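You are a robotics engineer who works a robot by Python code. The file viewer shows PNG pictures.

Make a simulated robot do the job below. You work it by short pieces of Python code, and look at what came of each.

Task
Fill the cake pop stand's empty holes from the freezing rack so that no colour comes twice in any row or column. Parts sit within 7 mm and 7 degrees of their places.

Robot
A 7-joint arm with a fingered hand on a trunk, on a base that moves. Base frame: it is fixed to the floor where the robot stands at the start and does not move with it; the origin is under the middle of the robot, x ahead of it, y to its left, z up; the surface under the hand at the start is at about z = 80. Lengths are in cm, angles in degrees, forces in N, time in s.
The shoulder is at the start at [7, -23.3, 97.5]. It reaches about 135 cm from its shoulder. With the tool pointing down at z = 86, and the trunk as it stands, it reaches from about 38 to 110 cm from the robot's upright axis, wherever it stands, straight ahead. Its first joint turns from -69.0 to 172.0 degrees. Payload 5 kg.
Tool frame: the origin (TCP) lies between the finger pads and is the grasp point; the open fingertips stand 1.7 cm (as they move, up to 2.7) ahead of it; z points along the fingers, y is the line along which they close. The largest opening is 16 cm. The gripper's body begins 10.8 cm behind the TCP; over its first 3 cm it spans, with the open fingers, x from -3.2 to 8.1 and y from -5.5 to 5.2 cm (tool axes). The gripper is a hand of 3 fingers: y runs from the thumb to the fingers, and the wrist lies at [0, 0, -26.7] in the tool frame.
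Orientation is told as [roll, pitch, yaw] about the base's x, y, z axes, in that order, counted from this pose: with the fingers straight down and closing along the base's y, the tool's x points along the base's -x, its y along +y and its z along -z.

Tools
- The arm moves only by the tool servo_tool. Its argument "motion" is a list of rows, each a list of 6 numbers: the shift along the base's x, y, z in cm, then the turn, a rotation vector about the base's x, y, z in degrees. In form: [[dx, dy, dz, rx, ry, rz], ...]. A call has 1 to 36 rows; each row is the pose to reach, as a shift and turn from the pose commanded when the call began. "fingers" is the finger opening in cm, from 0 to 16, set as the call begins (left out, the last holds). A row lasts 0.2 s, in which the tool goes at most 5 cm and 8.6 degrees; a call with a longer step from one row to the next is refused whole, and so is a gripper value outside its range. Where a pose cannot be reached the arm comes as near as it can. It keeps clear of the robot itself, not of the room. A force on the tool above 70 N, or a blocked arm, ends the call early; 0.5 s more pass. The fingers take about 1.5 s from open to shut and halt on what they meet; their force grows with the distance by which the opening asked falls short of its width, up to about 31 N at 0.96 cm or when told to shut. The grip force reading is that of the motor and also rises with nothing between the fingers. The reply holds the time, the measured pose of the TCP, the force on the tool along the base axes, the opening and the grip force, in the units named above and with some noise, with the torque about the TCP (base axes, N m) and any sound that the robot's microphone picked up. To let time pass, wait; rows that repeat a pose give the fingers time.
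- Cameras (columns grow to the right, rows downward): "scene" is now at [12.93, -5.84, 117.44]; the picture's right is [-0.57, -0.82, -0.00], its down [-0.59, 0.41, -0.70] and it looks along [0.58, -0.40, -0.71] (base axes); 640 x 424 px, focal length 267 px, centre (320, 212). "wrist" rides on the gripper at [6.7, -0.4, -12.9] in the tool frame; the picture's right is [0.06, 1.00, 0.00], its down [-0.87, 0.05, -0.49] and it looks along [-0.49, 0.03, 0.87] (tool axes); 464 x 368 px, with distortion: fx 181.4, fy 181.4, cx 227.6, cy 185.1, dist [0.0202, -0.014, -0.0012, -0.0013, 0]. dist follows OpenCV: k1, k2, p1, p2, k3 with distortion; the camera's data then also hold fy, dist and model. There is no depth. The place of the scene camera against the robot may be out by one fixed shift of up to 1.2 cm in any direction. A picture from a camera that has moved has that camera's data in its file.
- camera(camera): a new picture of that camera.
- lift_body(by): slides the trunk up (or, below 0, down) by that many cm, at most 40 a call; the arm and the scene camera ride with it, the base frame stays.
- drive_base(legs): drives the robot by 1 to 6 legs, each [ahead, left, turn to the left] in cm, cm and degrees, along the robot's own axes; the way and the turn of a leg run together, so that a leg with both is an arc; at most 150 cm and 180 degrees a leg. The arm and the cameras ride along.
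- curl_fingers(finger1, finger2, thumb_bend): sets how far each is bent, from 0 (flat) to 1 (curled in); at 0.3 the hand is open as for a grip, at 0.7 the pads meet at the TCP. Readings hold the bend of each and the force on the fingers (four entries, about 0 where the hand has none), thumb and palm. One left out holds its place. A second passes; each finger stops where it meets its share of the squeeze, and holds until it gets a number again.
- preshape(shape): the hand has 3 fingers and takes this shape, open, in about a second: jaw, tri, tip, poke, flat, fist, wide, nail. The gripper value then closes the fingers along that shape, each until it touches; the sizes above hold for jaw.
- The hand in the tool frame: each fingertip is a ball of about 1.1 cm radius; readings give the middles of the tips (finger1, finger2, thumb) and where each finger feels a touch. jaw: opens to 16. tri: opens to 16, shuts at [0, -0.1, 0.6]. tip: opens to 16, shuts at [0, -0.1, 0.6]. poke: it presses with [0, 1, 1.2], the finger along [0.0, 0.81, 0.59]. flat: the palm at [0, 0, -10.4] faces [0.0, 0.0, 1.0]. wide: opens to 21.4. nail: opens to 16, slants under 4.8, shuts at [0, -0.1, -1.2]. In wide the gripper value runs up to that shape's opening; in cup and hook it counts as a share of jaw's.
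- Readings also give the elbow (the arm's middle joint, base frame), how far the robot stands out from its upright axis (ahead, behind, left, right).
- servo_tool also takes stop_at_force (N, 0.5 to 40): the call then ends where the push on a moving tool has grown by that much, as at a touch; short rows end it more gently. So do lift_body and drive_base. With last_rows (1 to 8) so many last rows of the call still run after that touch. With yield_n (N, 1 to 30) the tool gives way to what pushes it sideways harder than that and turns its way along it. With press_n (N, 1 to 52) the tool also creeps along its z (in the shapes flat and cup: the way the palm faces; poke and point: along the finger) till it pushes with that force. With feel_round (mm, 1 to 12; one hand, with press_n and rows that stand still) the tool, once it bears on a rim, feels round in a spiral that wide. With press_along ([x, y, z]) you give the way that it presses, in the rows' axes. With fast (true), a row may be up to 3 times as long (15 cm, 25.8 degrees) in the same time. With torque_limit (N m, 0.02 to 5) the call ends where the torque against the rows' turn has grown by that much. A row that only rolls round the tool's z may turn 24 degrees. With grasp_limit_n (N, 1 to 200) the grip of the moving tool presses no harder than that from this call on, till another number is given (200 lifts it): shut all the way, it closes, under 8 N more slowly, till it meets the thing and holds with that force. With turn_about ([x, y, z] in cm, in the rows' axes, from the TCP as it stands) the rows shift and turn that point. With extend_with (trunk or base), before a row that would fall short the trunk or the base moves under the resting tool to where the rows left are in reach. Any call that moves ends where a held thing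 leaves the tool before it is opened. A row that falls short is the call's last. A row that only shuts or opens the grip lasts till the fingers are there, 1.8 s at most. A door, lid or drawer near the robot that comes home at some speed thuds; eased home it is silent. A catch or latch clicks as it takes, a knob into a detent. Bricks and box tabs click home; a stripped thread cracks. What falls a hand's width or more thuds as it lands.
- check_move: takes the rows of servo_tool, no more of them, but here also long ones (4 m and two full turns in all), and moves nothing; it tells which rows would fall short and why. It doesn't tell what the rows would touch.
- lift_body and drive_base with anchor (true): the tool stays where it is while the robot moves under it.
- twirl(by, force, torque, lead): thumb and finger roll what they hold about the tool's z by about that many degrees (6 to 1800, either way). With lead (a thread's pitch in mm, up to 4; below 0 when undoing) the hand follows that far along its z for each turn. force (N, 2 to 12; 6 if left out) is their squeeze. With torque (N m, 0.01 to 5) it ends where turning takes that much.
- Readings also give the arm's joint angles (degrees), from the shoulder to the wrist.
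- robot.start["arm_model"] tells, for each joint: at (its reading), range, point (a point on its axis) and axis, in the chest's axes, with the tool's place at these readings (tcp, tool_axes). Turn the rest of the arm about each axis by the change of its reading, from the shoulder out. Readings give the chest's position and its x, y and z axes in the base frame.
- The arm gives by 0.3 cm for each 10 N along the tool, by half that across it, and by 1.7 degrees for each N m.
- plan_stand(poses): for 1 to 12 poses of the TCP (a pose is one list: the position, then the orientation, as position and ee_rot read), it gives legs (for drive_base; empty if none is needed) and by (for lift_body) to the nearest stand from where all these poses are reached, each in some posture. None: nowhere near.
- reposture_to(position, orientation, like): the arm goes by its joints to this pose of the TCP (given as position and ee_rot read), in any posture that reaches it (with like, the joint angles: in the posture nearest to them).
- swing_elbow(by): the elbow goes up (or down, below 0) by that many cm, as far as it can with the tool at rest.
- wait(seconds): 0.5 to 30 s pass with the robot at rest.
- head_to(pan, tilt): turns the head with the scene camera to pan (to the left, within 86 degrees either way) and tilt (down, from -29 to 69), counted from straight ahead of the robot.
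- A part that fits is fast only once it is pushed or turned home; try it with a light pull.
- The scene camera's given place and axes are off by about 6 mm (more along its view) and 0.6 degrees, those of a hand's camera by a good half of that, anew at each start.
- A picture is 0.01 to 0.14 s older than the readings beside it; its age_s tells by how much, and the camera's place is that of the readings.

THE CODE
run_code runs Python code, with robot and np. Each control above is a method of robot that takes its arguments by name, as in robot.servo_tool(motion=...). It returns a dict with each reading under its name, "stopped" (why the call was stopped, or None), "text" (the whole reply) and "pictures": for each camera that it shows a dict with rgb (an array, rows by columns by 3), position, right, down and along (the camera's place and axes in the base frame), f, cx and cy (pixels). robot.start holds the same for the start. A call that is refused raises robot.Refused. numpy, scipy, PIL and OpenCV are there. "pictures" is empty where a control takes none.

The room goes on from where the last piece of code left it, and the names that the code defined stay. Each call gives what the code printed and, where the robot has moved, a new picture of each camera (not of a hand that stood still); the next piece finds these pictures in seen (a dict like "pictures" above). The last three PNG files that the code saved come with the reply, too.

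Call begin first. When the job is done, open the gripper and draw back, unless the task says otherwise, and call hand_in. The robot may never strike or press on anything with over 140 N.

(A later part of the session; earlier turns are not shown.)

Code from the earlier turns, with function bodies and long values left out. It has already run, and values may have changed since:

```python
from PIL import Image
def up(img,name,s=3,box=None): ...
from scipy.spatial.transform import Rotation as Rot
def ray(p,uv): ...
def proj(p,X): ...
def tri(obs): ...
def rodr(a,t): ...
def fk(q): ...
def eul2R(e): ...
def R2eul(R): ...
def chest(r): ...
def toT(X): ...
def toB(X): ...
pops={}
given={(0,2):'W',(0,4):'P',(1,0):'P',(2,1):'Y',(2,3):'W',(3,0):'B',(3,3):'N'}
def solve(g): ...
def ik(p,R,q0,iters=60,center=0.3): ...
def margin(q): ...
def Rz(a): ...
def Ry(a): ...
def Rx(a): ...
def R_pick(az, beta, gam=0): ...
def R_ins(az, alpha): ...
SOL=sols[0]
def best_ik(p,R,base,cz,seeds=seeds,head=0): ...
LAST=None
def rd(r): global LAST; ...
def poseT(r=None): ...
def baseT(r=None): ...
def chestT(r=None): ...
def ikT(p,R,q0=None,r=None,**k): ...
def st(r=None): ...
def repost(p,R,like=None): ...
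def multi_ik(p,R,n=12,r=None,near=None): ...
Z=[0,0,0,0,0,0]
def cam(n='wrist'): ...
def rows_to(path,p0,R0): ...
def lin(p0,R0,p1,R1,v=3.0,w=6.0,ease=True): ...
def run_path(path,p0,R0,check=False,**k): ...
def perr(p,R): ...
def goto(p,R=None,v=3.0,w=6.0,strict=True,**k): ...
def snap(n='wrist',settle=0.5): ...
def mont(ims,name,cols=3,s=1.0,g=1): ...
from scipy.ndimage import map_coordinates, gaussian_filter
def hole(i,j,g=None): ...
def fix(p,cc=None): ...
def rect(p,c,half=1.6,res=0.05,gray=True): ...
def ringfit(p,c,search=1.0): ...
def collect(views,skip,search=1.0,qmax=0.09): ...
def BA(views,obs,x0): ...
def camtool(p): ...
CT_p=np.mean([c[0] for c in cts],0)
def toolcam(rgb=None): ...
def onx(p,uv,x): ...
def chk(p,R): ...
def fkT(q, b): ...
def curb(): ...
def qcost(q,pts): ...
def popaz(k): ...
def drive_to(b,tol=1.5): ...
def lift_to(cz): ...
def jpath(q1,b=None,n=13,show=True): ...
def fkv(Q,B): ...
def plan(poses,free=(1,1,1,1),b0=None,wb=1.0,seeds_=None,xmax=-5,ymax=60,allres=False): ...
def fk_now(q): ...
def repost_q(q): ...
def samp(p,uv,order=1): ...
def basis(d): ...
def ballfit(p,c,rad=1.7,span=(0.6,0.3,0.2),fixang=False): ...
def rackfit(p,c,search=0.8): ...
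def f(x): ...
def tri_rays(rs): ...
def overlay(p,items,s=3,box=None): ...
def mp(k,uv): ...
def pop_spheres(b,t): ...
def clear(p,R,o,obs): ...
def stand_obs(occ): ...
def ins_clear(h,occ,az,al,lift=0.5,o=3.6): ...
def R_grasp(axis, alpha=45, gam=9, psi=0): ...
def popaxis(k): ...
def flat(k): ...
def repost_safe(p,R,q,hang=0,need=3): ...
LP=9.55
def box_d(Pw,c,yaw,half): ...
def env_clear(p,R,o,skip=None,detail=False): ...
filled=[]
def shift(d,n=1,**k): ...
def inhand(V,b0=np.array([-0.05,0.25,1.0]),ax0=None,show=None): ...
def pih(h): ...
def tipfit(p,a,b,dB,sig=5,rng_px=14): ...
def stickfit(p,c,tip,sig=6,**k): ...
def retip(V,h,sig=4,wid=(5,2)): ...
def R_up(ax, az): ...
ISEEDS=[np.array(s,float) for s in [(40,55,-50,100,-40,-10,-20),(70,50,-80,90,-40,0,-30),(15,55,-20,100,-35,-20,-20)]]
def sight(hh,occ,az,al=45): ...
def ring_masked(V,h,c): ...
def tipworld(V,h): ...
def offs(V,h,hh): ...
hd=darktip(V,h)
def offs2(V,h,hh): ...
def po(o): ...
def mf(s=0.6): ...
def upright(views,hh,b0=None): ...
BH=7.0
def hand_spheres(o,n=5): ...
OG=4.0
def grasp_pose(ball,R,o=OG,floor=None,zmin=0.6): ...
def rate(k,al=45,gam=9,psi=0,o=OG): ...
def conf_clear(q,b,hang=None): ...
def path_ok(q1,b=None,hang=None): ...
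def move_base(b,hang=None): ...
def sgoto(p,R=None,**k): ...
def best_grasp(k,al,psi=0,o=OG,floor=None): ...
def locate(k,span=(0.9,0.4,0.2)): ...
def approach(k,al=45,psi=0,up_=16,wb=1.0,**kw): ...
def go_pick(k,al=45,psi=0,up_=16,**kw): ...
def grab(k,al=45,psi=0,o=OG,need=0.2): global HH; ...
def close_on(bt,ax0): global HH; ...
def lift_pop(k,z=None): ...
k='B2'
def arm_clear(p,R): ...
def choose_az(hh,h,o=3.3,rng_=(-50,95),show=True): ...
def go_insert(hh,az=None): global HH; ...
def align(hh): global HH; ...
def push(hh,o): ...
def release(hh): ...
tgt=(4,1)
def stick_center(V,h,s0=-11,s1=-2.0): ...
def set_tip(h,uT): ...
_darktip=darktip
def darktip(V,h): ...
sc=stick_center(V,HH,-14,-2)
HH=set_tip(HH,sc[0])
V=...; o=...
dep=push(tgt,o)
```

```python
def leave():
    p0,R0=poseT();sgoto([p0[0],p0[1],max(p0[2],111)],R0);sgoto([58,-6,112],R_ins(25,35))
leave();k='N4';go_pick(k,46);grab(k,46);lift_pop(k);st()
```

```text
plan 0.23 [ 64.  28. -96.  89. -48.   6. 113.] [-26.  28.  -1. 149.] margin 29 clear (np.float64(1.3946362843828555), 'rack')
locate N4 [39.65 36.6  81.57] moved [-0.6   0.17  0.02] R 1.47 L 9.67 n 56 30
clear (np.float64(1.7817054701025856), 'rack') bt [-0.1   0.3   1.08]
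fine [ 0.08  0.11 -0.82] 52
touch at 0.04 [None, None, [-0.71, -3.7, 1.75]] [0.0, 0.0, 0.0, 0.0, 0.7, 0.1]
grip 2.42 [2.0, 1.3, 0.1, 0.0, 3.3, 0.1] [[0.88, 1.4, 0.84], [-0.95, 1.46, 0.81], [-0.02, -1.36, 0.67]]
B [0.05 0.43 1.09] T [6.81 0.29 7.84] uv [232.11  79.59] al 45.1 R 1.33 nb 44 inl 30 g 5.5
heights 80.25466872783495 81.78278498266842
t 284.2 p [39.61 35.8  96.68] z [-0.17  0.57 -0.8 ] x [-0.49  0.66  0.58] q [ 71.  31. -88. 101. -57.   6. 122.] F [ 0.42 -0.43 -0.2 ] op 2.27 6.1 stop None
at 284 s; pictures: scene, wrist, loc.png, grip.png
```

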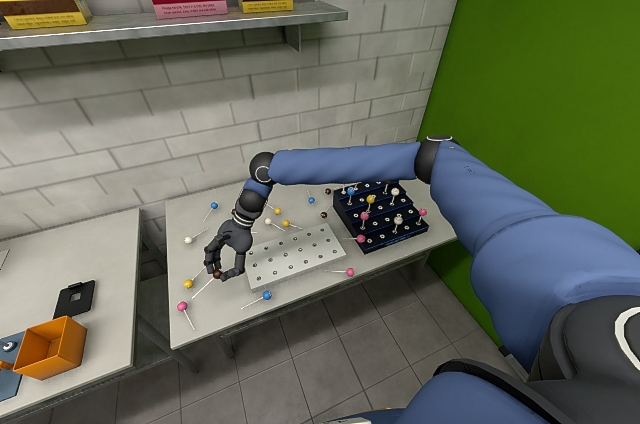

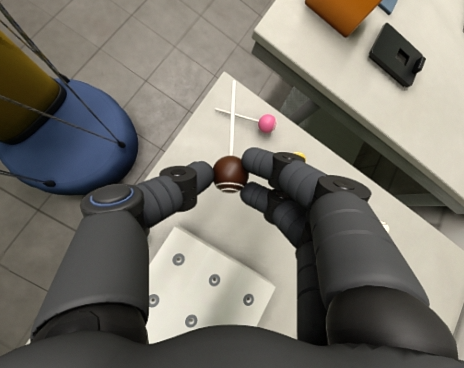

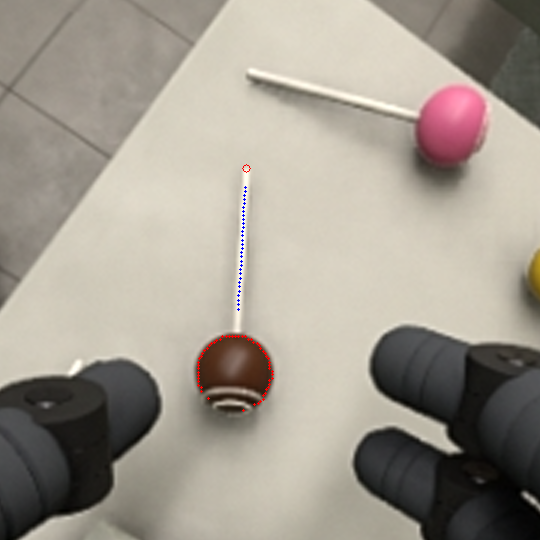

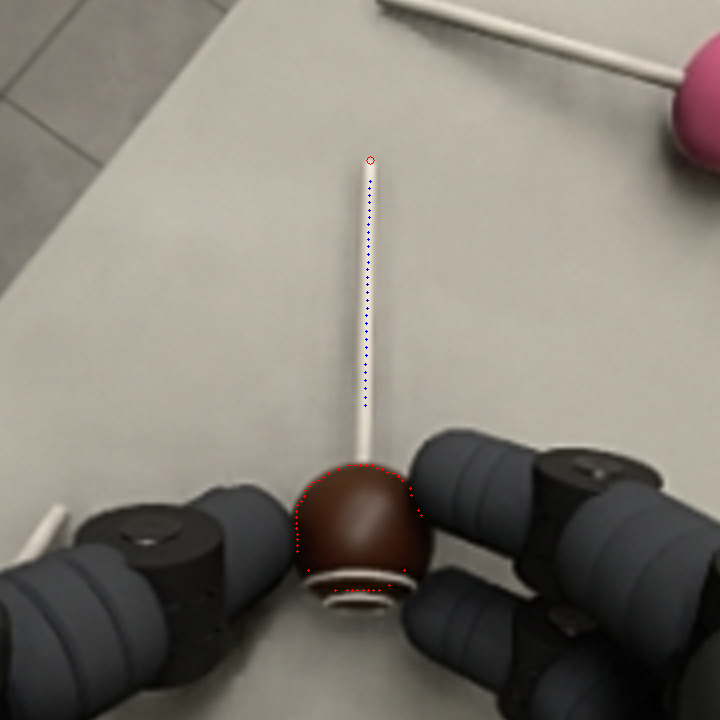

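```python
def fixball(h):
    h=dict(h);B=h['B'].copy()
    if h['Rest']>1.2 and not h.get('fixed'):
        B+=(h['Rest']-1.55)*np.array([0.87,0,0.49])
    B[0]=0.5*(B[0]-0.1) if abs(B[0]+0.1)<0.25 else -0.1
    h['B']=B;h['fixed']=True;return set_tip(h,h['uv'])
_close_on=close_on
def close_on(bt,ax0):
    global HH
    _close_on(bt,ax0);HH=fixball(HH);pih(HH);return HH
HH=fixball(HH);pih(HH)
def place(hh,az=None):
    o=go_insert(hh,az);dep=push(hh,o)
    assert dep>2.15,'not in'
    release(hh)
place((4,2))
```

```text
B [-0.12  0.43  0.99] T [6.8  0.28 7.56] uv [232.11  79.59] al 46.5 R 1.33 nb 44 inl 30 g 5.5
az 60 clear 1.52 sight 1.48
plan 0.14 [ 69.  59. -86.  63. -45.  36. -49.] [-25.  24.  -2. 148.] margin 29
tip px change [ 1.43 -0.12] wd 4.9
d [-0.03  0.11 -2.04] q 0.05 ax [-0.01  0.01 -1.  ] n 0 x [ 0.04 -0.01  0.01  0.   -0.04 -0.03]
d [-0.02  0.01 -2.02] q 0.05 ax [-0.01  0.01 -1.  ] n 0 x [ 0.12  0.    0.04  0.03 -0.09 -0.05]
d [ 0.02  0.02 -0.6 ] q 0.08 ax [-0.01  0.01 -1.  ] n 0 x [ 0.04  0.01  0.02  0.02 -0.04 -0.02]
depth -0.18 [ 0.27 -0.07  0.47] True
depth -0.17 [-0.14 -0.12  0.75] True
depth -0.17 [-0.18 -0.09  0.53] True
depth -0.18 [-0.18 -0.1   0.91] True
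depth -0.19 [ 0.12 -0.08  0.74] True
depth -0.08 [ 0.22 -0.02  0.7 ] True
depth -0.19 [-0.14 -0.21  1.38] True
Traceback (most recent call last):
  File "code51", line 17, in <module>
    place((4,2))
    ~~~~~^^^^^^^
  File "code51", line 15, in place
    assert dep>2.15,'not in'
           ^^^^^^^^
AssertionError: not in
at 313 s; pictures: scene, wrist, al.png, in.png
```

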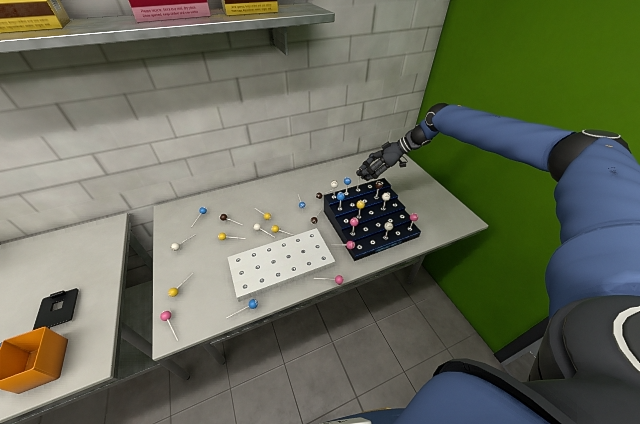

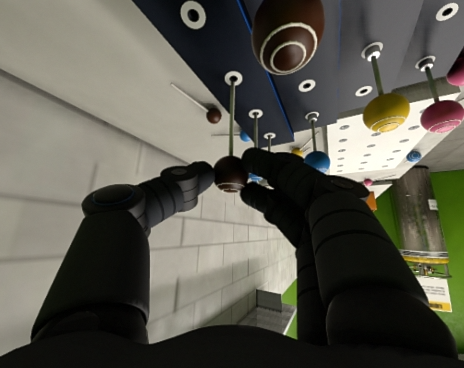

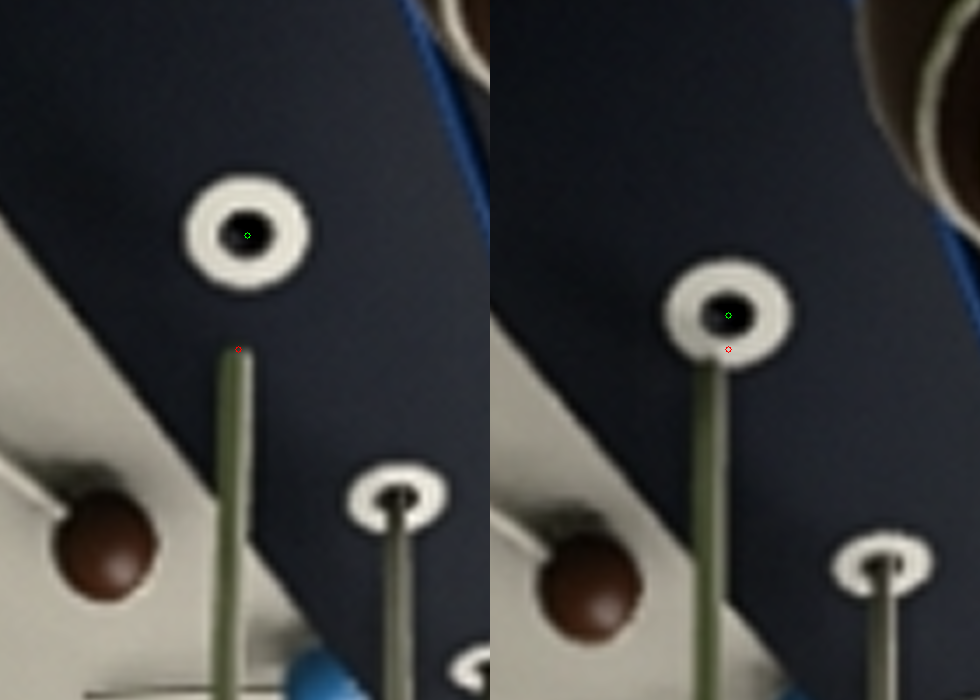

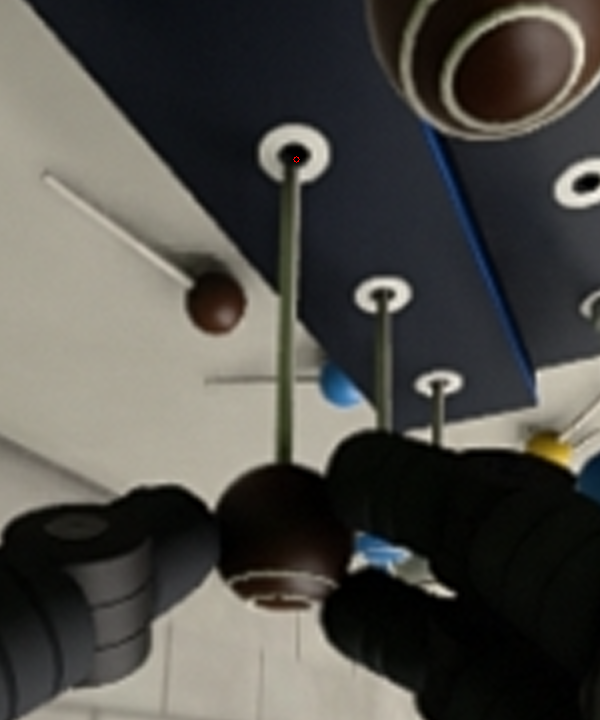

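```python
tgt=(4,2);Vc=snap();sc=stick_center(Vc,HH,-14,-2);print('contact',sc,HH['uv'])
hc=set_tip(HH,sc[0]);oc=offs2(Vc,hc,tgt);po(oc)
shift([0,0,2.0],3)
for i in range(6):
    V=snap(settle=0.7);hd=darktip(V,HH);o=offs2(V,hd,tgt);print(hd['uv'],LAST['opening'],LAST['finger forces'],o['d'],poseT()[0])
    if i%2: shift([0,0,0.02*(-1)**(i//2)],1)
Image.fromarray(np.hstack([overlay(Vc,[(hc['uv'],(255,0,0),3),(oc['uv'],(0,255,0),3)],12,(205,50,265,110)),overlay(V,[(hd['uv'],(255,0,0),3),(o['uv'],(0,255,0),3)],12,(205,50,265,110))])).save('w.png')
```

```text
contact (array([232.7 ,  79.44]), np.float64(4.891675938034902), 15) [233.54  79.47]
d [ 0.04  0.16 -0.28] q 0.08 ax [-0.  0. -1.] n 0 x [ 0.1   0.06  0.12  0.11 -0.09 -0.03]
Traceback (most recent call last):
  File "code52", line 6, in <module>
    V=snap(settle=0.7);hd=darktip(V,HH);o=offs2(V,hd,tgt);print(hd['uv'],LAST['opening'],LAST['finger forces'],o['d'],poseT()[0])
                                          ~~~~~^^^^^^^^^^
  File "code41", line 3, in offs2
    pf=fix(V);c,q=ring_masked(V,h,hole(*hh))
                  ~~~~~~~~~~~^^^^^^^^^^^^^^^
  File "code40", line 30, in ring_masked
    pf=fix(V);tc=toolcam();uT=proj(tc,h['T']);uB=proj(tc,h['T']-h['ax']*2);e=(uT-uB)/np.linalg.norm(uT-uB);n=np.array([-e[1],e[0]])
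                                      ~^^^^^
TypeError: 'NoneType' object is not subscriptable
at 316 s; pictures: scene, wrist
```

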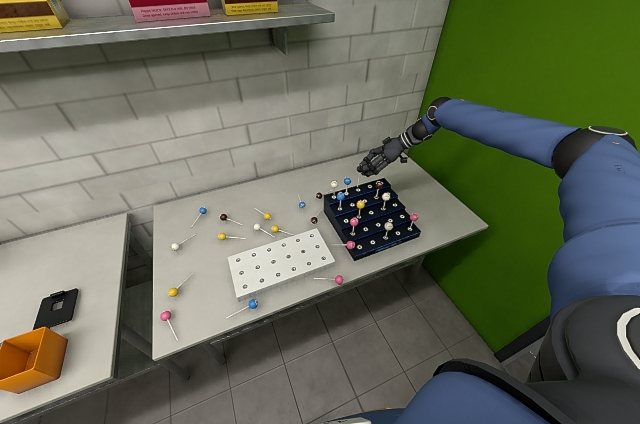

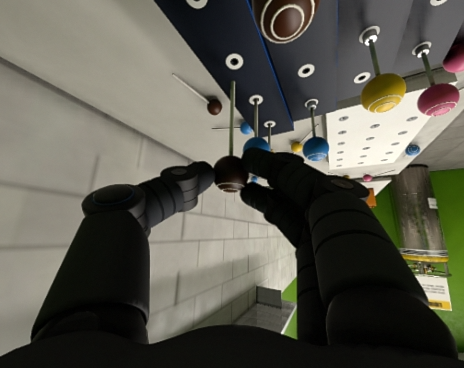

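```python
def feat(V):
    I=V['rgb'].astype(float);return I[...,1]-0.7*I[...,2]
def stick_center(V,h,s0=-11,s1=-1.5,uT=None):
    tc=toolcam();u0=proj(tc,h['T']);uB=proj(tc,h['T']-h['ax']*1.5);e=(u0-uB)/np.linalg.norm(u0-uB);n=np.array([-e[1],e[0]])
    uT=u0 if uT is None else uT
    F=feat(V);Gc=V['rgb'][...,1].astype(float)
    for half in (8,5):
        s=np.arange(s0,s1,0.5);t=np.arange(-half,half+.01,0.125)
        G=uT+s[:,None,None]*e+t[None,:,None]*n;I=map_coordinates(F,[G[...,1],G[...,0]],order=3);J=map_coordinates(Gc,[G[...,1],G[...,0]],order=1);cs=[]
        for row,g,si in zip(I,J,s):
            k=int(gaussian_filter(row,8).argmax());pk=row[max(0,k-12):k+13].max()
            if pk<18: continue
            l=k;r_=k
            while l>0 and row[l]>0.3*pk: l-=1
            while r_<len(t)-1 and row[r_]>0.3*pk: r_+=1
            if l<6 or r_>len(t)-7 or max(g[l-6],g[r_+6])>75 or r_-l<18: continue
            a=0.5*np.median(row[l+7:l+14]);b_=0.5*np.median(row[r_-13:r_-6])
            seg=row[l-6:r_+7];tt=t[l-6:r_+7];i=max(1,int(np.argmax(seg>a)));j=len(seg)-1-max(1,int(np.argmax(seg[::-1]>b_)))
            tl=tt[i]-0.125*(seg[i]-a)/(seg[i]-seg[i-1]+1e-9);tr=tt[j]+0.125*(seg[j]-b_)/(seg[j]-seg[j+1]+1e-9)
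            if 3<tr-tl<5.6: cs.append(((tl+tr)/2,tr-tl))
        if len(cs)<2:
            if half==8: continue
            return None
        c,wd=np.median(cs,0);uT=uT+c*n
    return uT,wd,len(cs),e,n
def darktip(V,h):
    sc=stick_center(V,h,-12,-2)
    if sc is None: return None
    uT,wd,_,e,n=sc;s=np.arange(-9,6.01,0.125);t=np.arange(-1.25,1.3,0.25)
    G=uT+s[:,None,None]*e+t[None,:,None]*n;pr=map_coordinates(feat(V),[G[...,1],G[...,0]],order=3).mean(1)
    i=8
    while i<len(s)-1 and pr[i]>0.5*pr[max(0,i-20):i+1].max(): i+=1
    if i>=len(s)-1: return None
    th=0.5*pr[max(0,i-20):i+1].max();se=s[i]-0.125*(th-pr[i])/(pr[i-1]-pr[i]+1e-9)
    sc2=stick_center(V,h,-8,-1.2,uT+se*e);uT=sc2[0] if sc2 else uT+se*e
    hd=set_tip(h,uT);hd['wd']=wd;return hd
for i in range(8):
    V=snap(settle=0.7);hd=darktip(V,HH);o=offs2(V,hd,tgt);print(hd['uv'],'%.1f'%hd['wd'],LAST['opening'],LAST['finger forces'],o['d'],poseT()[0])
    if i%2: shift([0,0,0.02*(-1)**(i//2)],1)
Image.fromarray(np.hstack([overlay(Vc,[(hc['uv'],(255,0,0),3),(oc['uv'],(0,255,0),3)],12,(205,50,265,110)),overlay(V,[(hd['uv'],(255,0,0),3),(o['uv'],(0,255,0),3)],12,(205,50,265,110))])).save('w.png')
```

```text
[232.67  80.24] 4.7 2.09 [2.5, 2.0, 0.0, 0.0, 3.9, 0.1] [-0.08  0.   -2.2 ] [ 65.5  -31.83 102.41]
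[232.66  80.27] 4.8 2.09 [2.4, 2.1, 0.0, 0.1, 4.0, 0.0] [-0.08  0.   -2.2 ] [ 65.5  -31.83 102.41]
[232.7   80.23] 4.7 2.09 [2.5, 2.2, 0.0, 0.0, 3.9, 0.1] [-0.07  0.   -2.2 ] [ 65.5  -31.83 102.41]
[231.34  77.6 ] 5.2 2.16 [3.2, 1.7, 0.0, 0.0, 4.2, 0.0] [-0.05  0.34 -2.2 ] [ 65.5  -31.83 102.41]
[231.36  77.64] 5.1 2.16 [3.2, 1.7, 0.0, 0.0, 4.3, 0.0] [-0.05  0.33 -2.2 ] [ 65.5  -31.83 102.41]
[231.36  77.59] 5.1 2.16 [3.2, 1.7, 0.1, 0.0, 4.3, 0.0] [-0.05  0.34 -2.2 ] [ 65.5  -31.83 102.41]
[231.39  77.62] 5.1 2.16 [3.1, 1.7, 0.0, 0.0, 4.1, 0.1] [-0.05  0.33 -2.2 ] [ 65.5  -31.83 102.41]
[231.37  77.54] 5.1 2.16 [3.1, 1.7, 0.0, 0.0, 4.2, 0.1] [-0.05  0.34 -2.2 ] [ 65.5  -31.83 102.41]
at 322 s; pictures: scene, wrist, w.png
```

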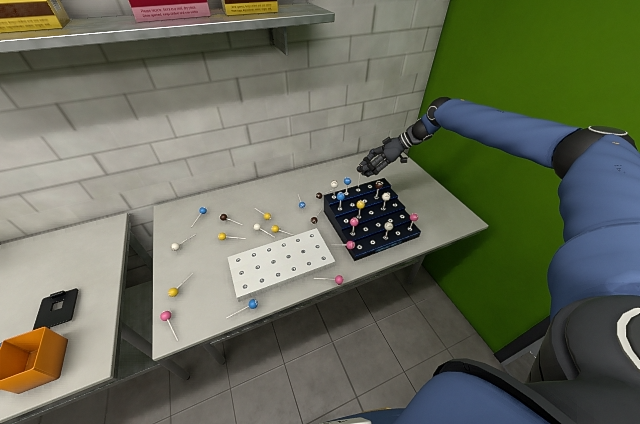

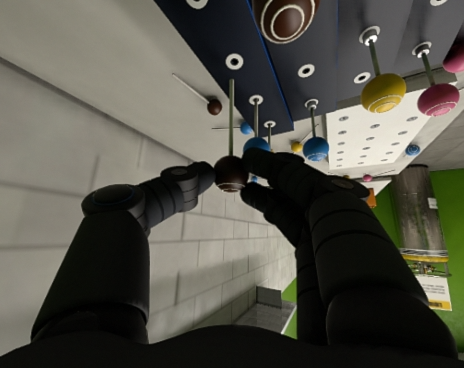

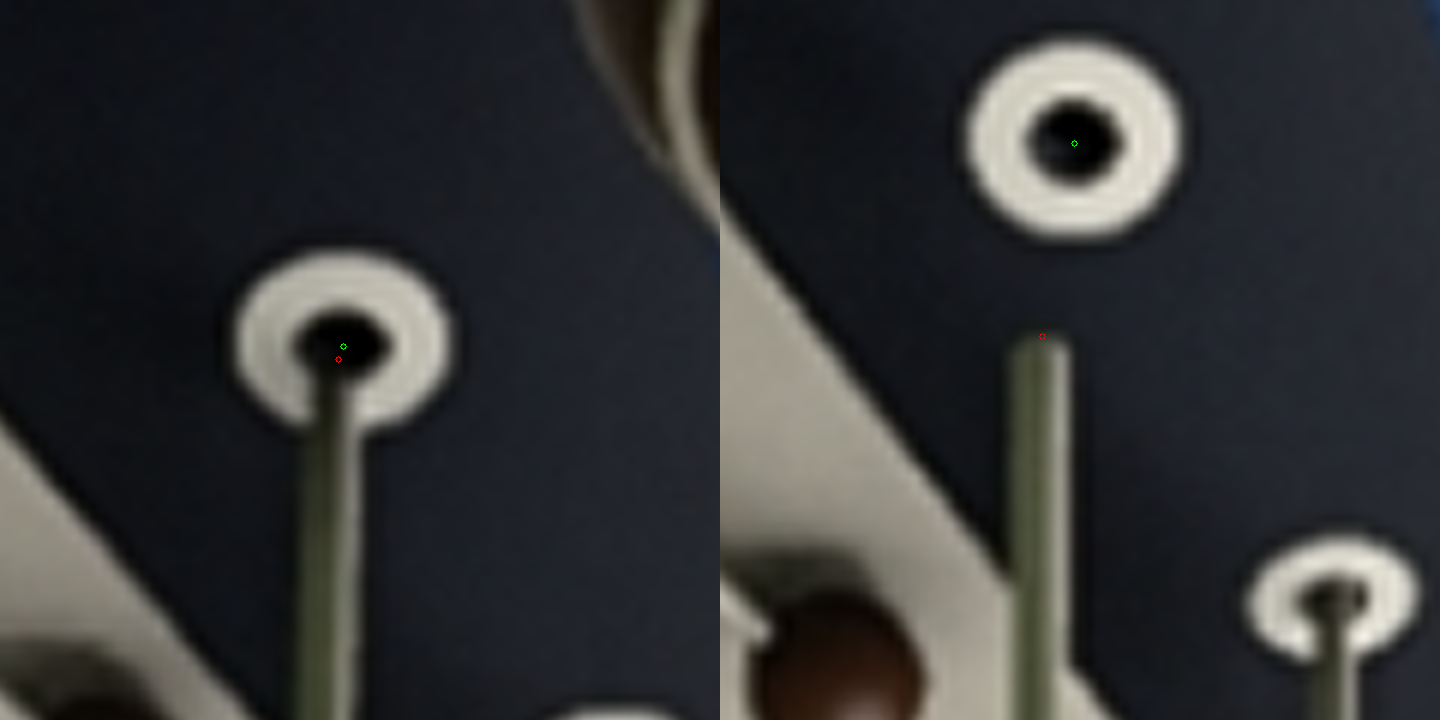

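```python
LE=9.75
def set_tip(h,uT):
    tc=toolcam();o=tc['position'];v=ray(tc,uT);Bc=h['B'];m=(Bc-o)@v;h2=LE**2-(np.linalg.norm(Bc-o)**2-m*m);T=o+v*(m+np.sqrt(max(h2,0)));ax=(T-Bc)/np.linalg.norm(T-Bc)
    out=dict(h);out.update(T=T,ax=ax,uv=uT,alpha=np.degrees(np.arccos(ax[2])));return out
def look(hh,gaps,cum):
    global HH
    V=snap();hd=darktip(V,HH)
    if hd is None:
        up(V['rgb'],'w.png',4,(140,20,330,220));raise RuntimeError('tip not found')
    jump=hd['uv']-HH['uv'];HH=hd;o=offs2(V,HH,hh);gaps.append(-o['d'][2]-cum);gap=np.mean(gaps)+cum
    v=ray(fix(V),o['uv']);e=gap+o['d'][2];o['d']=o['d']+np.r_[v[:2]/(-v[2])*e,-e];o['V']=V;o['tan']=np.hypot(*v[:2])/(-v[2])
    print(' d',o['d'],'e %.2f q %.2f n %d wd %.1f'%(e,o['q'],o['n'],hd['wd']),'jump',jump,'ax',o['ax'][:2])
    assert o['q']<0.15 and np.hypot(*o['d'][:2])<1.0
    return o
def align(hh):
    gaps=[];cum=0;o=look(hh,gaps,cum)
    rv=np.degrees(np.cross(o['ax'],[0,0,-1.]));p0,R0=poseT()
    if np.linalg.norm(rv)>1.0:
        dR=Rot.from_rotvec(np.radians(rv)).as_matrix();t=R0@HH['T'];d=t-dR@t+[o['d'][0],o['d'][1],0]
        rd(robot.servo_tool(motion=[[float(x) for x in np.r_[toB(d),toB(rv)]*s] for s in (0.5,1)]));o=look(hh,gaps,cum)
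    want=1.3/o['tan'];dz=want+o['d'][2]
    for part in (0.5,0.5):
        shift([o['d'][0],o['d'][1],dz*part],2);cum+=dz*part;o=look(hh,gaps,cum)
    for it in range(5):
        if np.hypot(*o['d'][:2])<0.05: break
        shift([o['d'][0]*0.9,o['d'][1]*0.9,0],1);o=look(hh,gaps,cum)
    Image.fromarray(overlay(o['V'],[(HH['uv'],(255,0,0),3),(o['uv'],(0,255,0),3)],7,(200,30,270,130))).save('al.png')
    assert np.hypot(*o['d'][:2])<0.12
    return o
def push(hh,o):
    gap=-o['d'][2];z0=poseT()[0][2];done=0;miss=0
    for it in range(8):
        left=gap+2.95-done
        if left<0.05: break
        if it==0:
            zs=list(np.linspace(0,gap-0.3,4)[1:])+list(np.arange(gap-0.15,gap+0.95,0.15))
            r=rd(robot.servo_tool(motion=[[0,0,-float(z),0,0,0] for z in zs],stop_at_force=2.5))
        else: r=shift([0,0,-left],int(left/0.16)+1,stop_at_force=2.5)
        F=mf(0.5);prev=done;done=z0-poseT()[0][2]
        print(' depth %.2f'%(done-gap),F,bool(r['stopped']))
        if r['stopped'] and done-prev<0.2: miss+=1
        if F[2]>1.0 or miss>=2 or (r['stopped'] and done-gap>2.45): break
    V=snap();Image.fromarray(overlay(V,[(HH['uv'],(255,0,0),3)],4,(160,40,310,220))).save('in.png')
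    return done-gap
HH=set_tip(HH,hd['uv'])
o=align(tgt);dep=push(tgt,o)
if dep>2.3: release(tgt)
```

```text
d [-0.19  0.09 -2.01] e 0.00 q 0.05 n 0 wd 5.1 jump [-0.08  0.82] ax [0.02 0.  ]
 d [-0.04 -0.06 -1.72] e 0.02 q 0.05 n 0 wd 5.0 jump [0.02 0.07] ax [0.01 0.  ]
 d [ 0.04  0.06 -1.41] e 0.06 q 0.05 n 0 wd 5.1 jump [-0.02 -0.01] ax [0.02 0.  ]
 d [ 0.04  0.05 -1.39] e 0.05 q 0.05 n 0 wd 5.1 jump [-0.01  0.01] ax [0.02 0.  ]
 d [-0.07 -0.03 -1.41] e -0.05 q 0.05 n 0 wd 5.1 jump [-0.03 -0.03] ax [0.02 0.  ]
 d [-0.02  0.02 -1.4 ] e 0.00 q 0.05 n 0 wd 5.1 jump [-0.02  0.06] ax [0.02 0.  ]
 depth 0.84 [ 0.01 -0.25 -0.41] False
 depth 2.33 [-0.24 -1.48 -1.96] True
 depth 2.45 [ 0.15 -2.52 -1.88] True
 depth 2.49 [-0.03 -1.8   0.64] True
stands (4, 2) (array([-0.24, -0.05,  7.14]), array([0.03, 0.02, 0.02]))
at 347 s; pictures: scene, wrist, al.png, in.png, out.png
```

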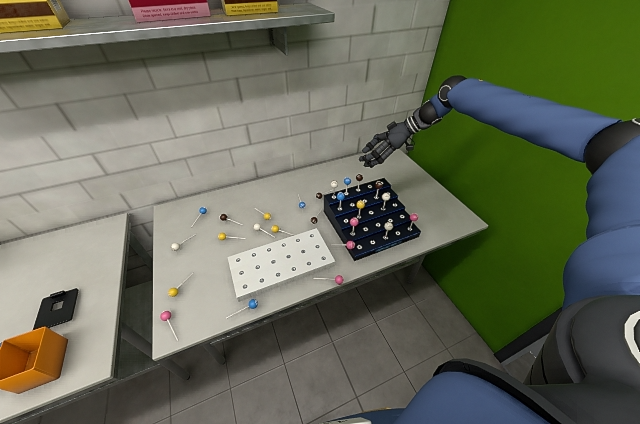

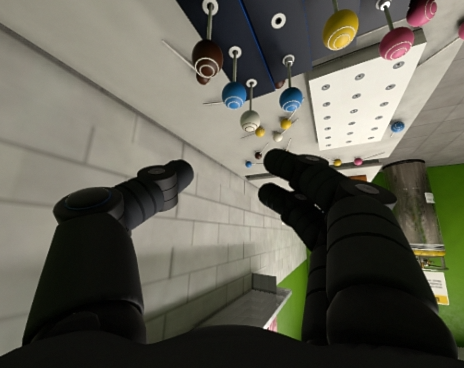

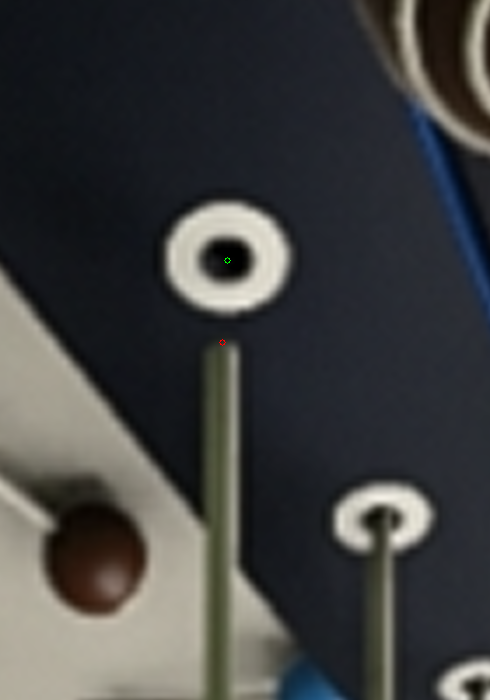

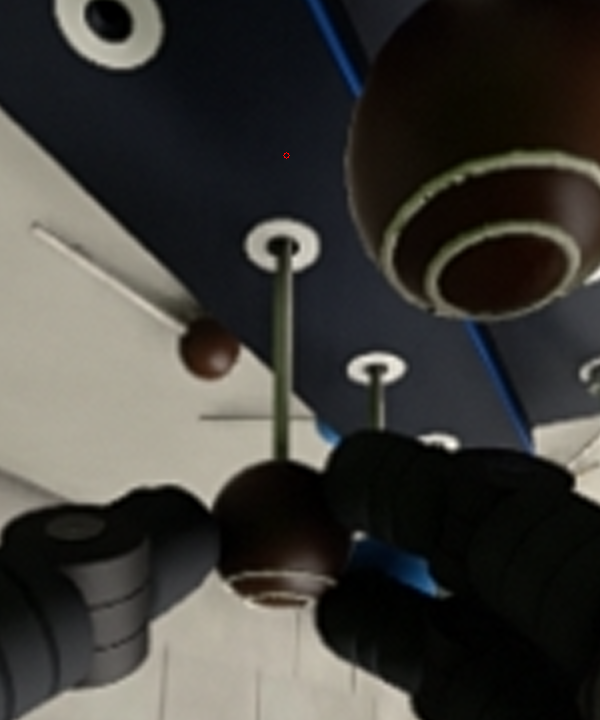

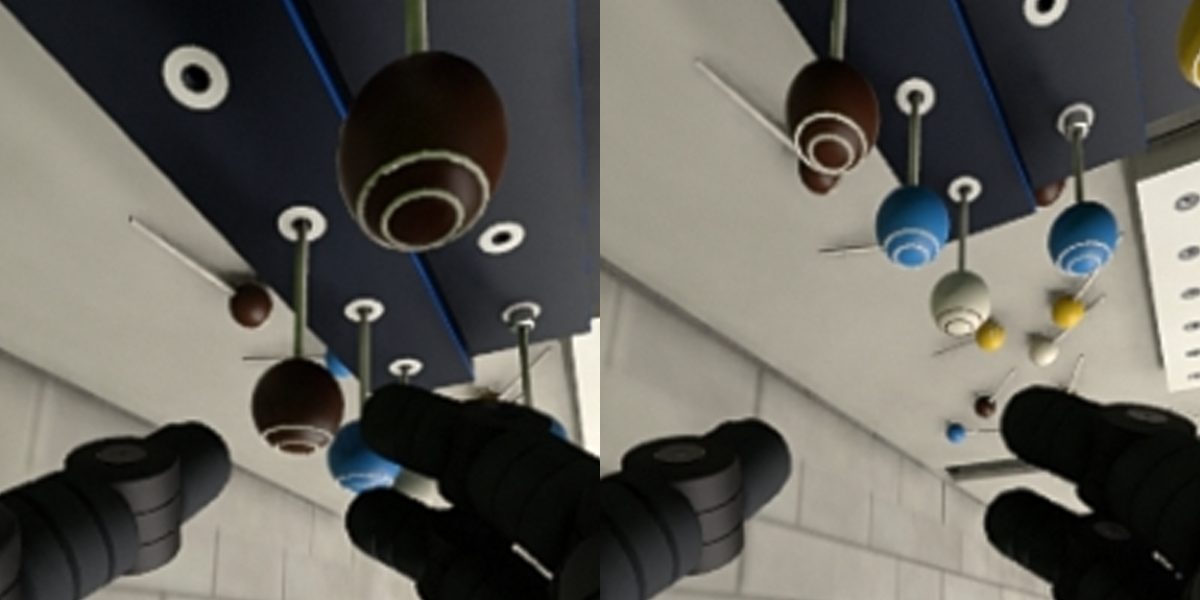

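```python
pops['P2']['tip']=np.array([48.4,-10.3,80.25])
leave();k='P3';go_pick(k,46);print(arm_clear(*best_grasp(k,46)[1::-1]));grab(k,46);lift_pop(k);st()
```

```text
plan 0.26 [  5.  59. -29. 103. -44. -11. 120.] [-31.  34.  -3. 151.] margin 27 clear (np.float64(2.646276190854567), 'rack')
locate P3 [32.47 -6.73 81.57] moved [ 0.2  -0.17  0.02] R 1.56 L 9.76 n 62 30
20.047640404887638
clear (np.float64(2.436661163751551), 'rack') bt [-0.1   0.3   1.08]
fine [-0.    0.08 -0.8 ] 58
touch at -0.21 [None, [-2.14, 3.01, 1.82], None] [0.0, 0.6, 0.0, 0.0, 0.1, 0.0]
grip 2.24 [2.3, 5.6, 0.0, 0.0, 4.4, 0.0] [[0.99, 1.44, 0.83], [-1.72, 1.84, 1.52], [0.03, -1.46, 0.68]]
B [-0.12  0.42  1.02] T [6.89 0.09 7.49] uv [230.21  78.35] al 47.3 R 1.57 nb 51 inl 30 g 5.7
heights 80.3072598327073 81.53335910361301
B [-0.1   0.42  1.02] T [6.9 0.1 7.8] uv [230.21  78.35] al 46.0 R 1.57 nb 51 inl 30 g 5.7
t 372.9 p [31.71 -7.09 96.26] z [ 0.39  0.45 -0.8 ] x [0.31 0.76 0.57] q [  7.  67. -23. 115. -52. -10. 133.] F [ 0.43  0.14 -0.4 ] op 2.25 4.3 stop None
at 373 s; pictures: scene, wrist, loc.png, grip.png
```

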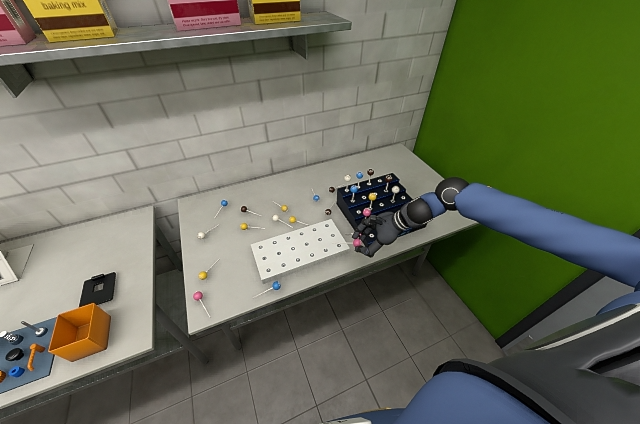

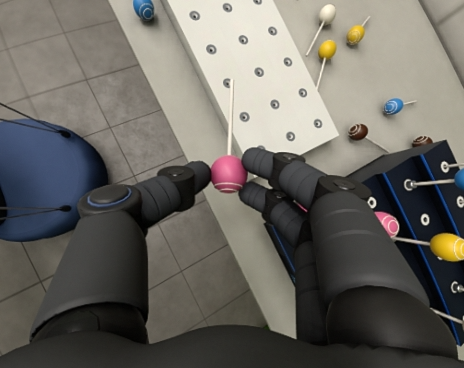

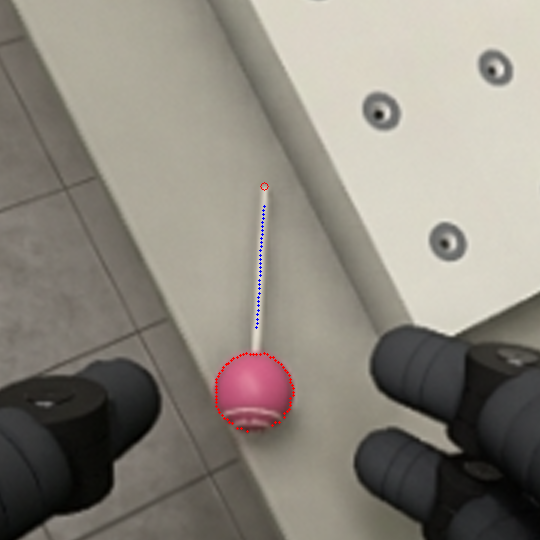

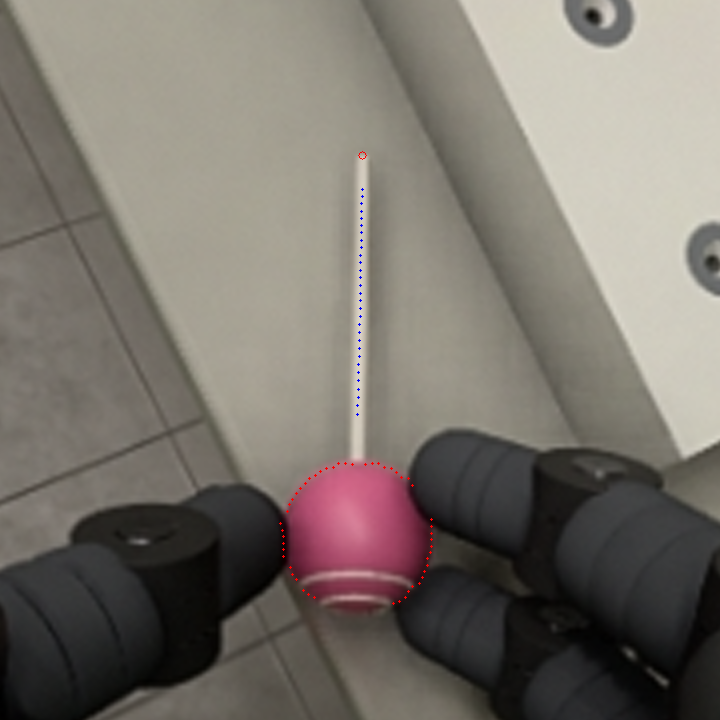

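```python
def place(hh,az=None):
    assert SOL[hh]==k[0] and hh not in filled and hh not in given
    o=go_insert(hh,az);dep=push(hh,o)
    assert dep>2.2,'not in'
    release(hh)
place((4,3))
```

```text
az 95 clear 1.42 sight 5.09
plan 0.48 [  84.   41. -122.   48.  -47.   65.  -71.] [-23.   8.  -2. 151.] margin 24
Traceback (most recent call last):
  File "code56", line 4, in place
    o=go_insert(hh,az);dep=push(hh,o)
  File "code48", line 29, in go_insert
    return align(hh)
  File "code54", line 17, in align
    gaps=[];cum=0;o=look(hh,gaps,cum)
                    ~~~~^^^^^^^^^^^^^
  File "code54", line 10, in look
    up(V['rgb'],'w.png',4,(140,20,330,220));raise RuntimeError('tip not found')
                                            ^^^^^^^^^^^^^^^^^^^^^^^^^^^^^^^^^^^
RuntimeError: tip not found
at 394 s; pictures: scene, wrist, w.png
```

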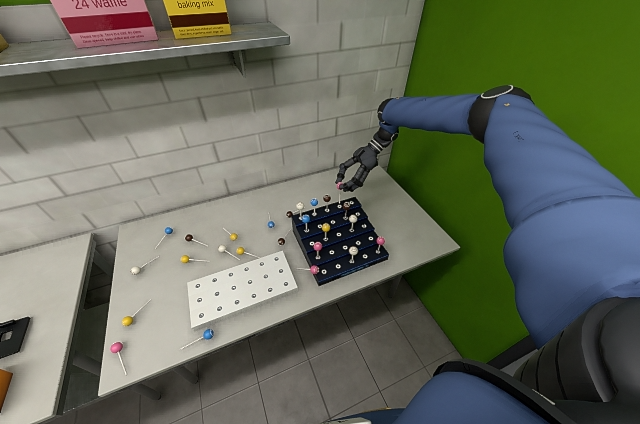

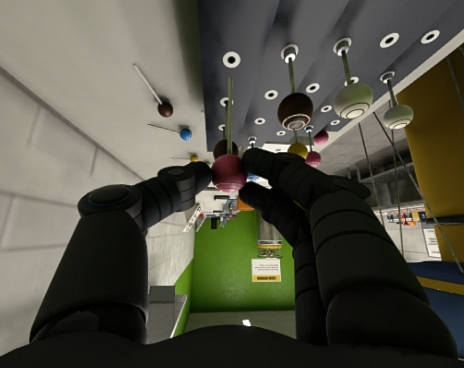

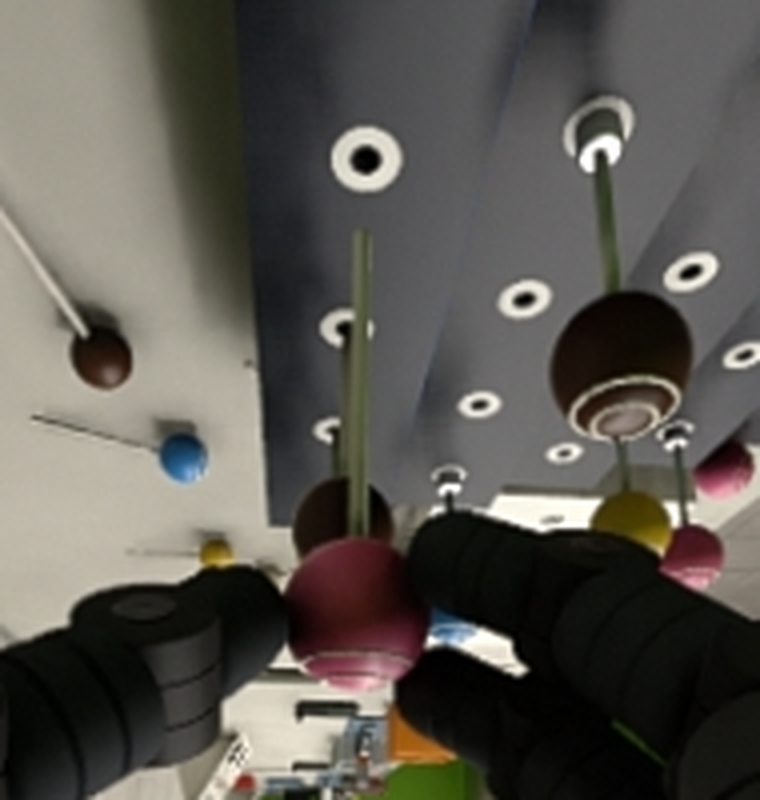

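```python
def featbg(V,u):
    I=V['rgb'].astype(float);x,y=int(u[0]),int(u[1]);patch=I[y-3:y+8,x-10:x+11].reshape(-1,3)
    bg=np.median(patch[patch[:,1]<=np.percentile(patch[:,1],85)],0);w=0.7 if bg[1]<50 else 0.85
    F=I[...,1]-w*I[...,2];return F-(bg[1]-w*bg[2]),np.abs(I[...,1]-bg[1])
def stick_center(V,h,s0=-11,s1=-1.5,uT=None):
    tc=toolcam();u0=proj(tc,h['T']);uB=proj(tc,h['T']-h['ax']*1.5);e=(u0-uB)/np.linalg.norm(u0-uB);n=np.array([-e[1],e[0]])
    uT=u0 if uT is None else uT
    F,Gc=featbg(V,uT)
    for half in (8,5):
        s=np.arange(s0,s1,0.5);t=np.arange(-half,half+.01,0.125)
        G=uT+s[:,None,None]*e+t[None,:,None]*n;I=map_coordinates(F,[G[...,1],G[...,0]],order=3);J=map_coordinates(Gc,[G[...,1],G[...,0]],order=1);cs=[]
        for row,g,si in zip(I,J,s):
            k=int(gaussian_filter(row,8).argmax());pk=row[max(0,k-12):k+13].max()
            if pk<14: continue
            l=k;r_=k
            while l>0 and row[l]>0.3*pk: l-=1
            while r_<len(t)-1 and row[r_]>0.3*pk: r_+=1
            if l<6 or r_>len(t)-7 or max(g[l-6],g[r_+6])>40 or r_-l<18: continue
            a=0.5*np.median(row[l+7:l+14]);b_=0.5*np.median(row[r_-13:r_-6])
            seg=row[l-6:r_+7];tt=t[l-6:r_+7];i=max(1,int(np.argmax(seg>a)));j=len(seg)-1-max(1,int(np.argmax(seg[::-1]>b_)))
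            tl=tt[i]-0.125*(seg[i]-a)/(seg[i]-seg[i-1]+1e-9);tr=tt[j]+0.125*(seg[j]-b_)/(seg[j]-seg[j+1]+1e-9)
            if 3<tr-tl<5.8: cs.append(((tl+tr)/2,tr-tl))
        if len(cs)<2:
            if half==8: continue
            return None
        c,wd=np.median(cs,0);uT=uT+c*n
    return uT,wd,len(cs),e,n
def darktip(V,h):
    sc=stick_center(V,h,-12,-2)
    if sc is None: return None
    uT,wd,_,e,n=sc;s=np.arange(-9,6.01,0.125);t=np.arange(-1.25,1.3,0.25)
    G=uT+s[:,None,None]*e+t[None,:,None]*n;pr=map_coordinates(featbg(V,uT)[0],[G[...,1],G[...,0]],order=3).mean(1)
    i=24
    while i<len(s)-1 and pr[i]>0.5*pr[max(0,i-20):i+1].max(): i+=1
    if i>=len(s)-1: return None
    th=0.5*pr[max(0,i-20):i+1].max();se=s[i]-0.125*(th-pr[i])/(pr[i-1]-pr[i]+1e-9)
    sc2=stick_center(V,h,-8,-1.2,uT+se*e);uT=sc2[0] if sc2 else uT+se*e
    hd=set_tip(h,uT);hd['wd']=wd;return hd
def finish(hh):
    o=align(hh);dep=push(hh,o)
    assert dep>2.2,'not in'
    release(hh)
finish((4,3))
```

```text
d [-0.03 -0.13 -1.96] e 0.00 q 0.13 n 0 wd 4.6 jump [ 0.06 -1.15] ax [-0. -0.]
 d [-0.    0.11 -1.75] e -0.02 q 0.13 n 0 wd 4.7 jump [0.07 0.07] ax [-0. -0.]
 d [-0.01 -0.05 -1.54] e -0.06 q 0.13 n 0 wd 4.8 jump [-0.02  0.03] ax [-0. -0.]
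 d [ 0.06 -0.28 -1.56] e -0.05 q 0.14 n 0 wd 4.9 jump [0.52 2.  ] ax [-0.01  0.02]
 d [ 0.04  0.   -1.55] e 0.02 q 0.13 n 0 wd 4.7 jump [0.16 0.55] ax [-0.01  0.03]
 depth 1.03 [-0.19  0.43 -0.21] False
 depth 2.80 [-0.32  0.21  0.24] True
stands (4, 3) (array([0.14, 0.08, 7.05]), array([0.05, 0.08, 0.05]))
at 414 s; pictures: scene, wrist, al.png, in.png, out.png
```

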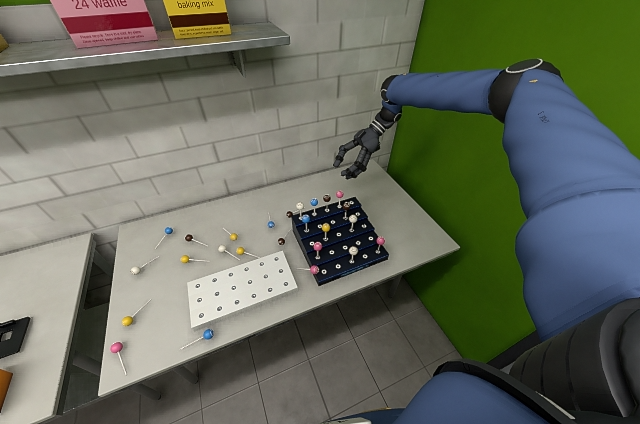

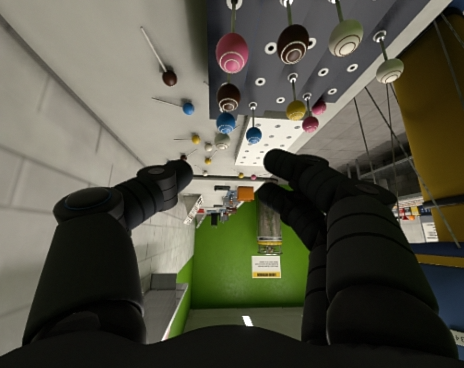

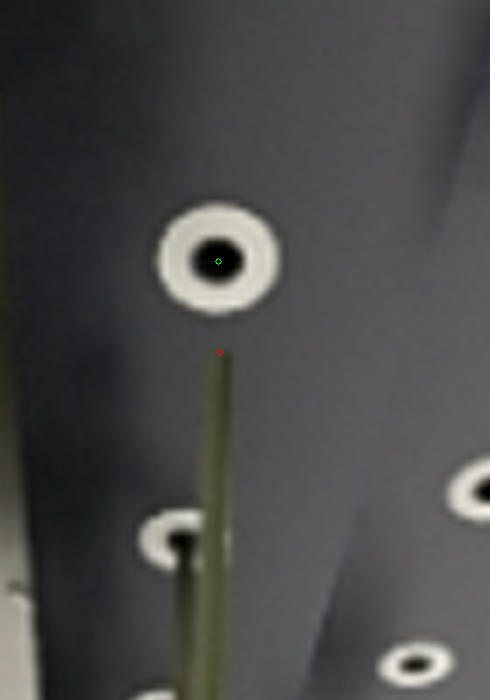

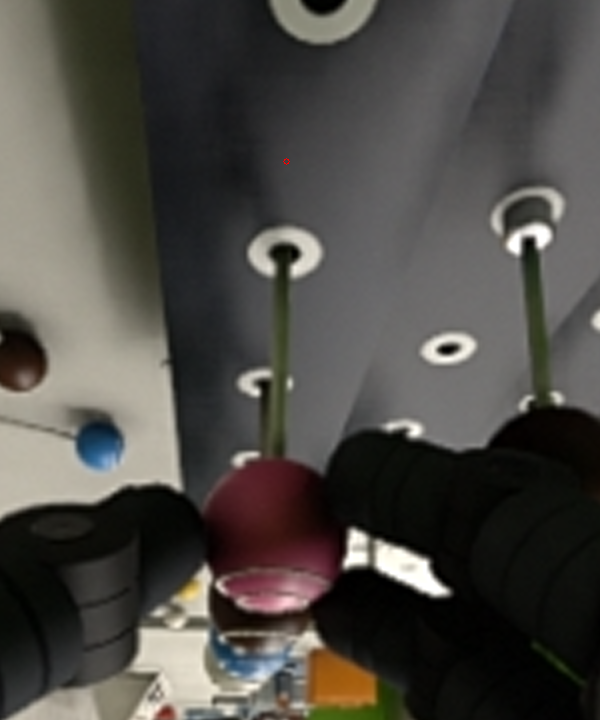

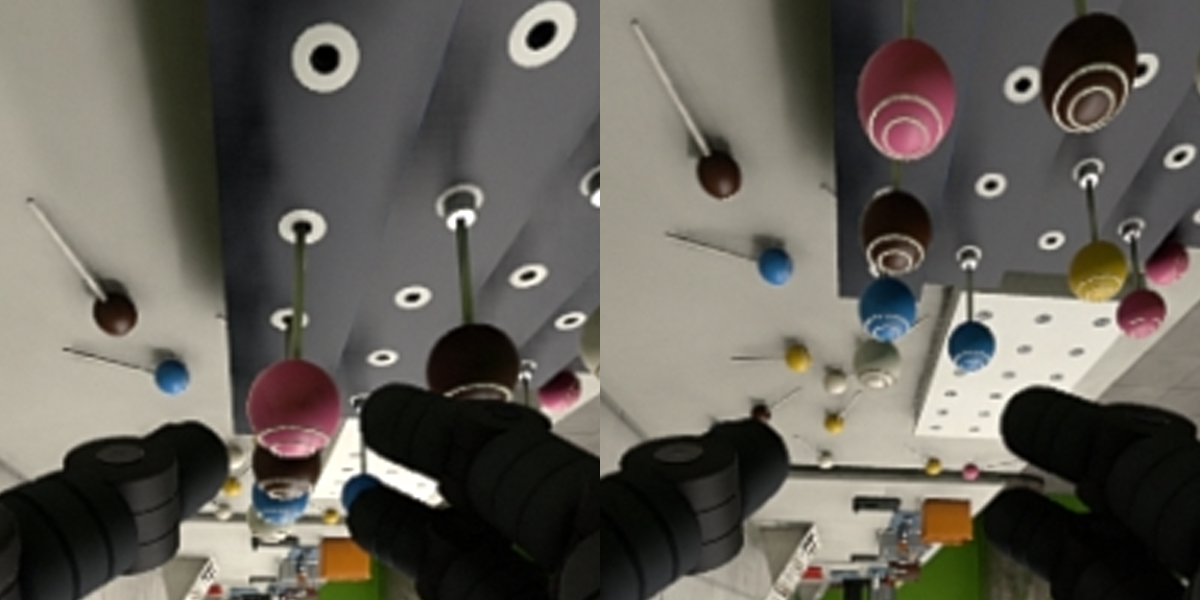

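```python
leave();k='Y4';go_pick(k,48);grab(k,48);lift_pop(k);st()
```

```text
plan 4.30 [  77.    5. -126.   45.  -68.  -16.  -81.] [-50.  60.   8. 151.] margin 11 clear (np.float64(2.109296353295595), 'P1')
locate Y4 [49.55 49.31 81.57] moved [-0.81 -0.01  0.02] R 1.53 L 9.70 n 64 30
clear (np.float64(1.6844019077381487), 'P1') bt [-0.1   0.3   1.06]
fine [-0.13  0.18 -0.89] 54
touch at 0.00 [None, None, [-0.69, -3.58, 1.8]] [0.1, 0.0, 0.0, 0.1, 1.2, 0.1]
grip 1.99 [3.5, 1.4, 0.0, 0.0, 5.0, 0.0] [[0.96, 1.44, 0.88], [-0.88, 1.32, 0.79], [0.01, -1.35, 0.86]]
B [0.01 0.56 1.07] T [7.21 0.24 7.33] uv [232.01  74.46] al 49.0 R 1.56 nb 48 inl 30 g 4.6
heights 80.49662500242754 81.71407652978358
B [-0.04  0.56  1.08] T [7.22 0.24 7.57] uv [232.01  74.46] al 48.2 R 1.56 nb 48 inl 30 g 4.6
t 441.6 p [49.4  50.04 96.5 ] z [ 0.31 -0.48 -0.82] x [ 0.66 -0.52  0.55] q [  87.   11. -122.   62.  -77.  -19.  -75.] F [-0.92  0.08 -1.1 ] op 2.0 6.3 stop None
at 442 s; pictures: scene, wrist, loc.png, grip.png
```

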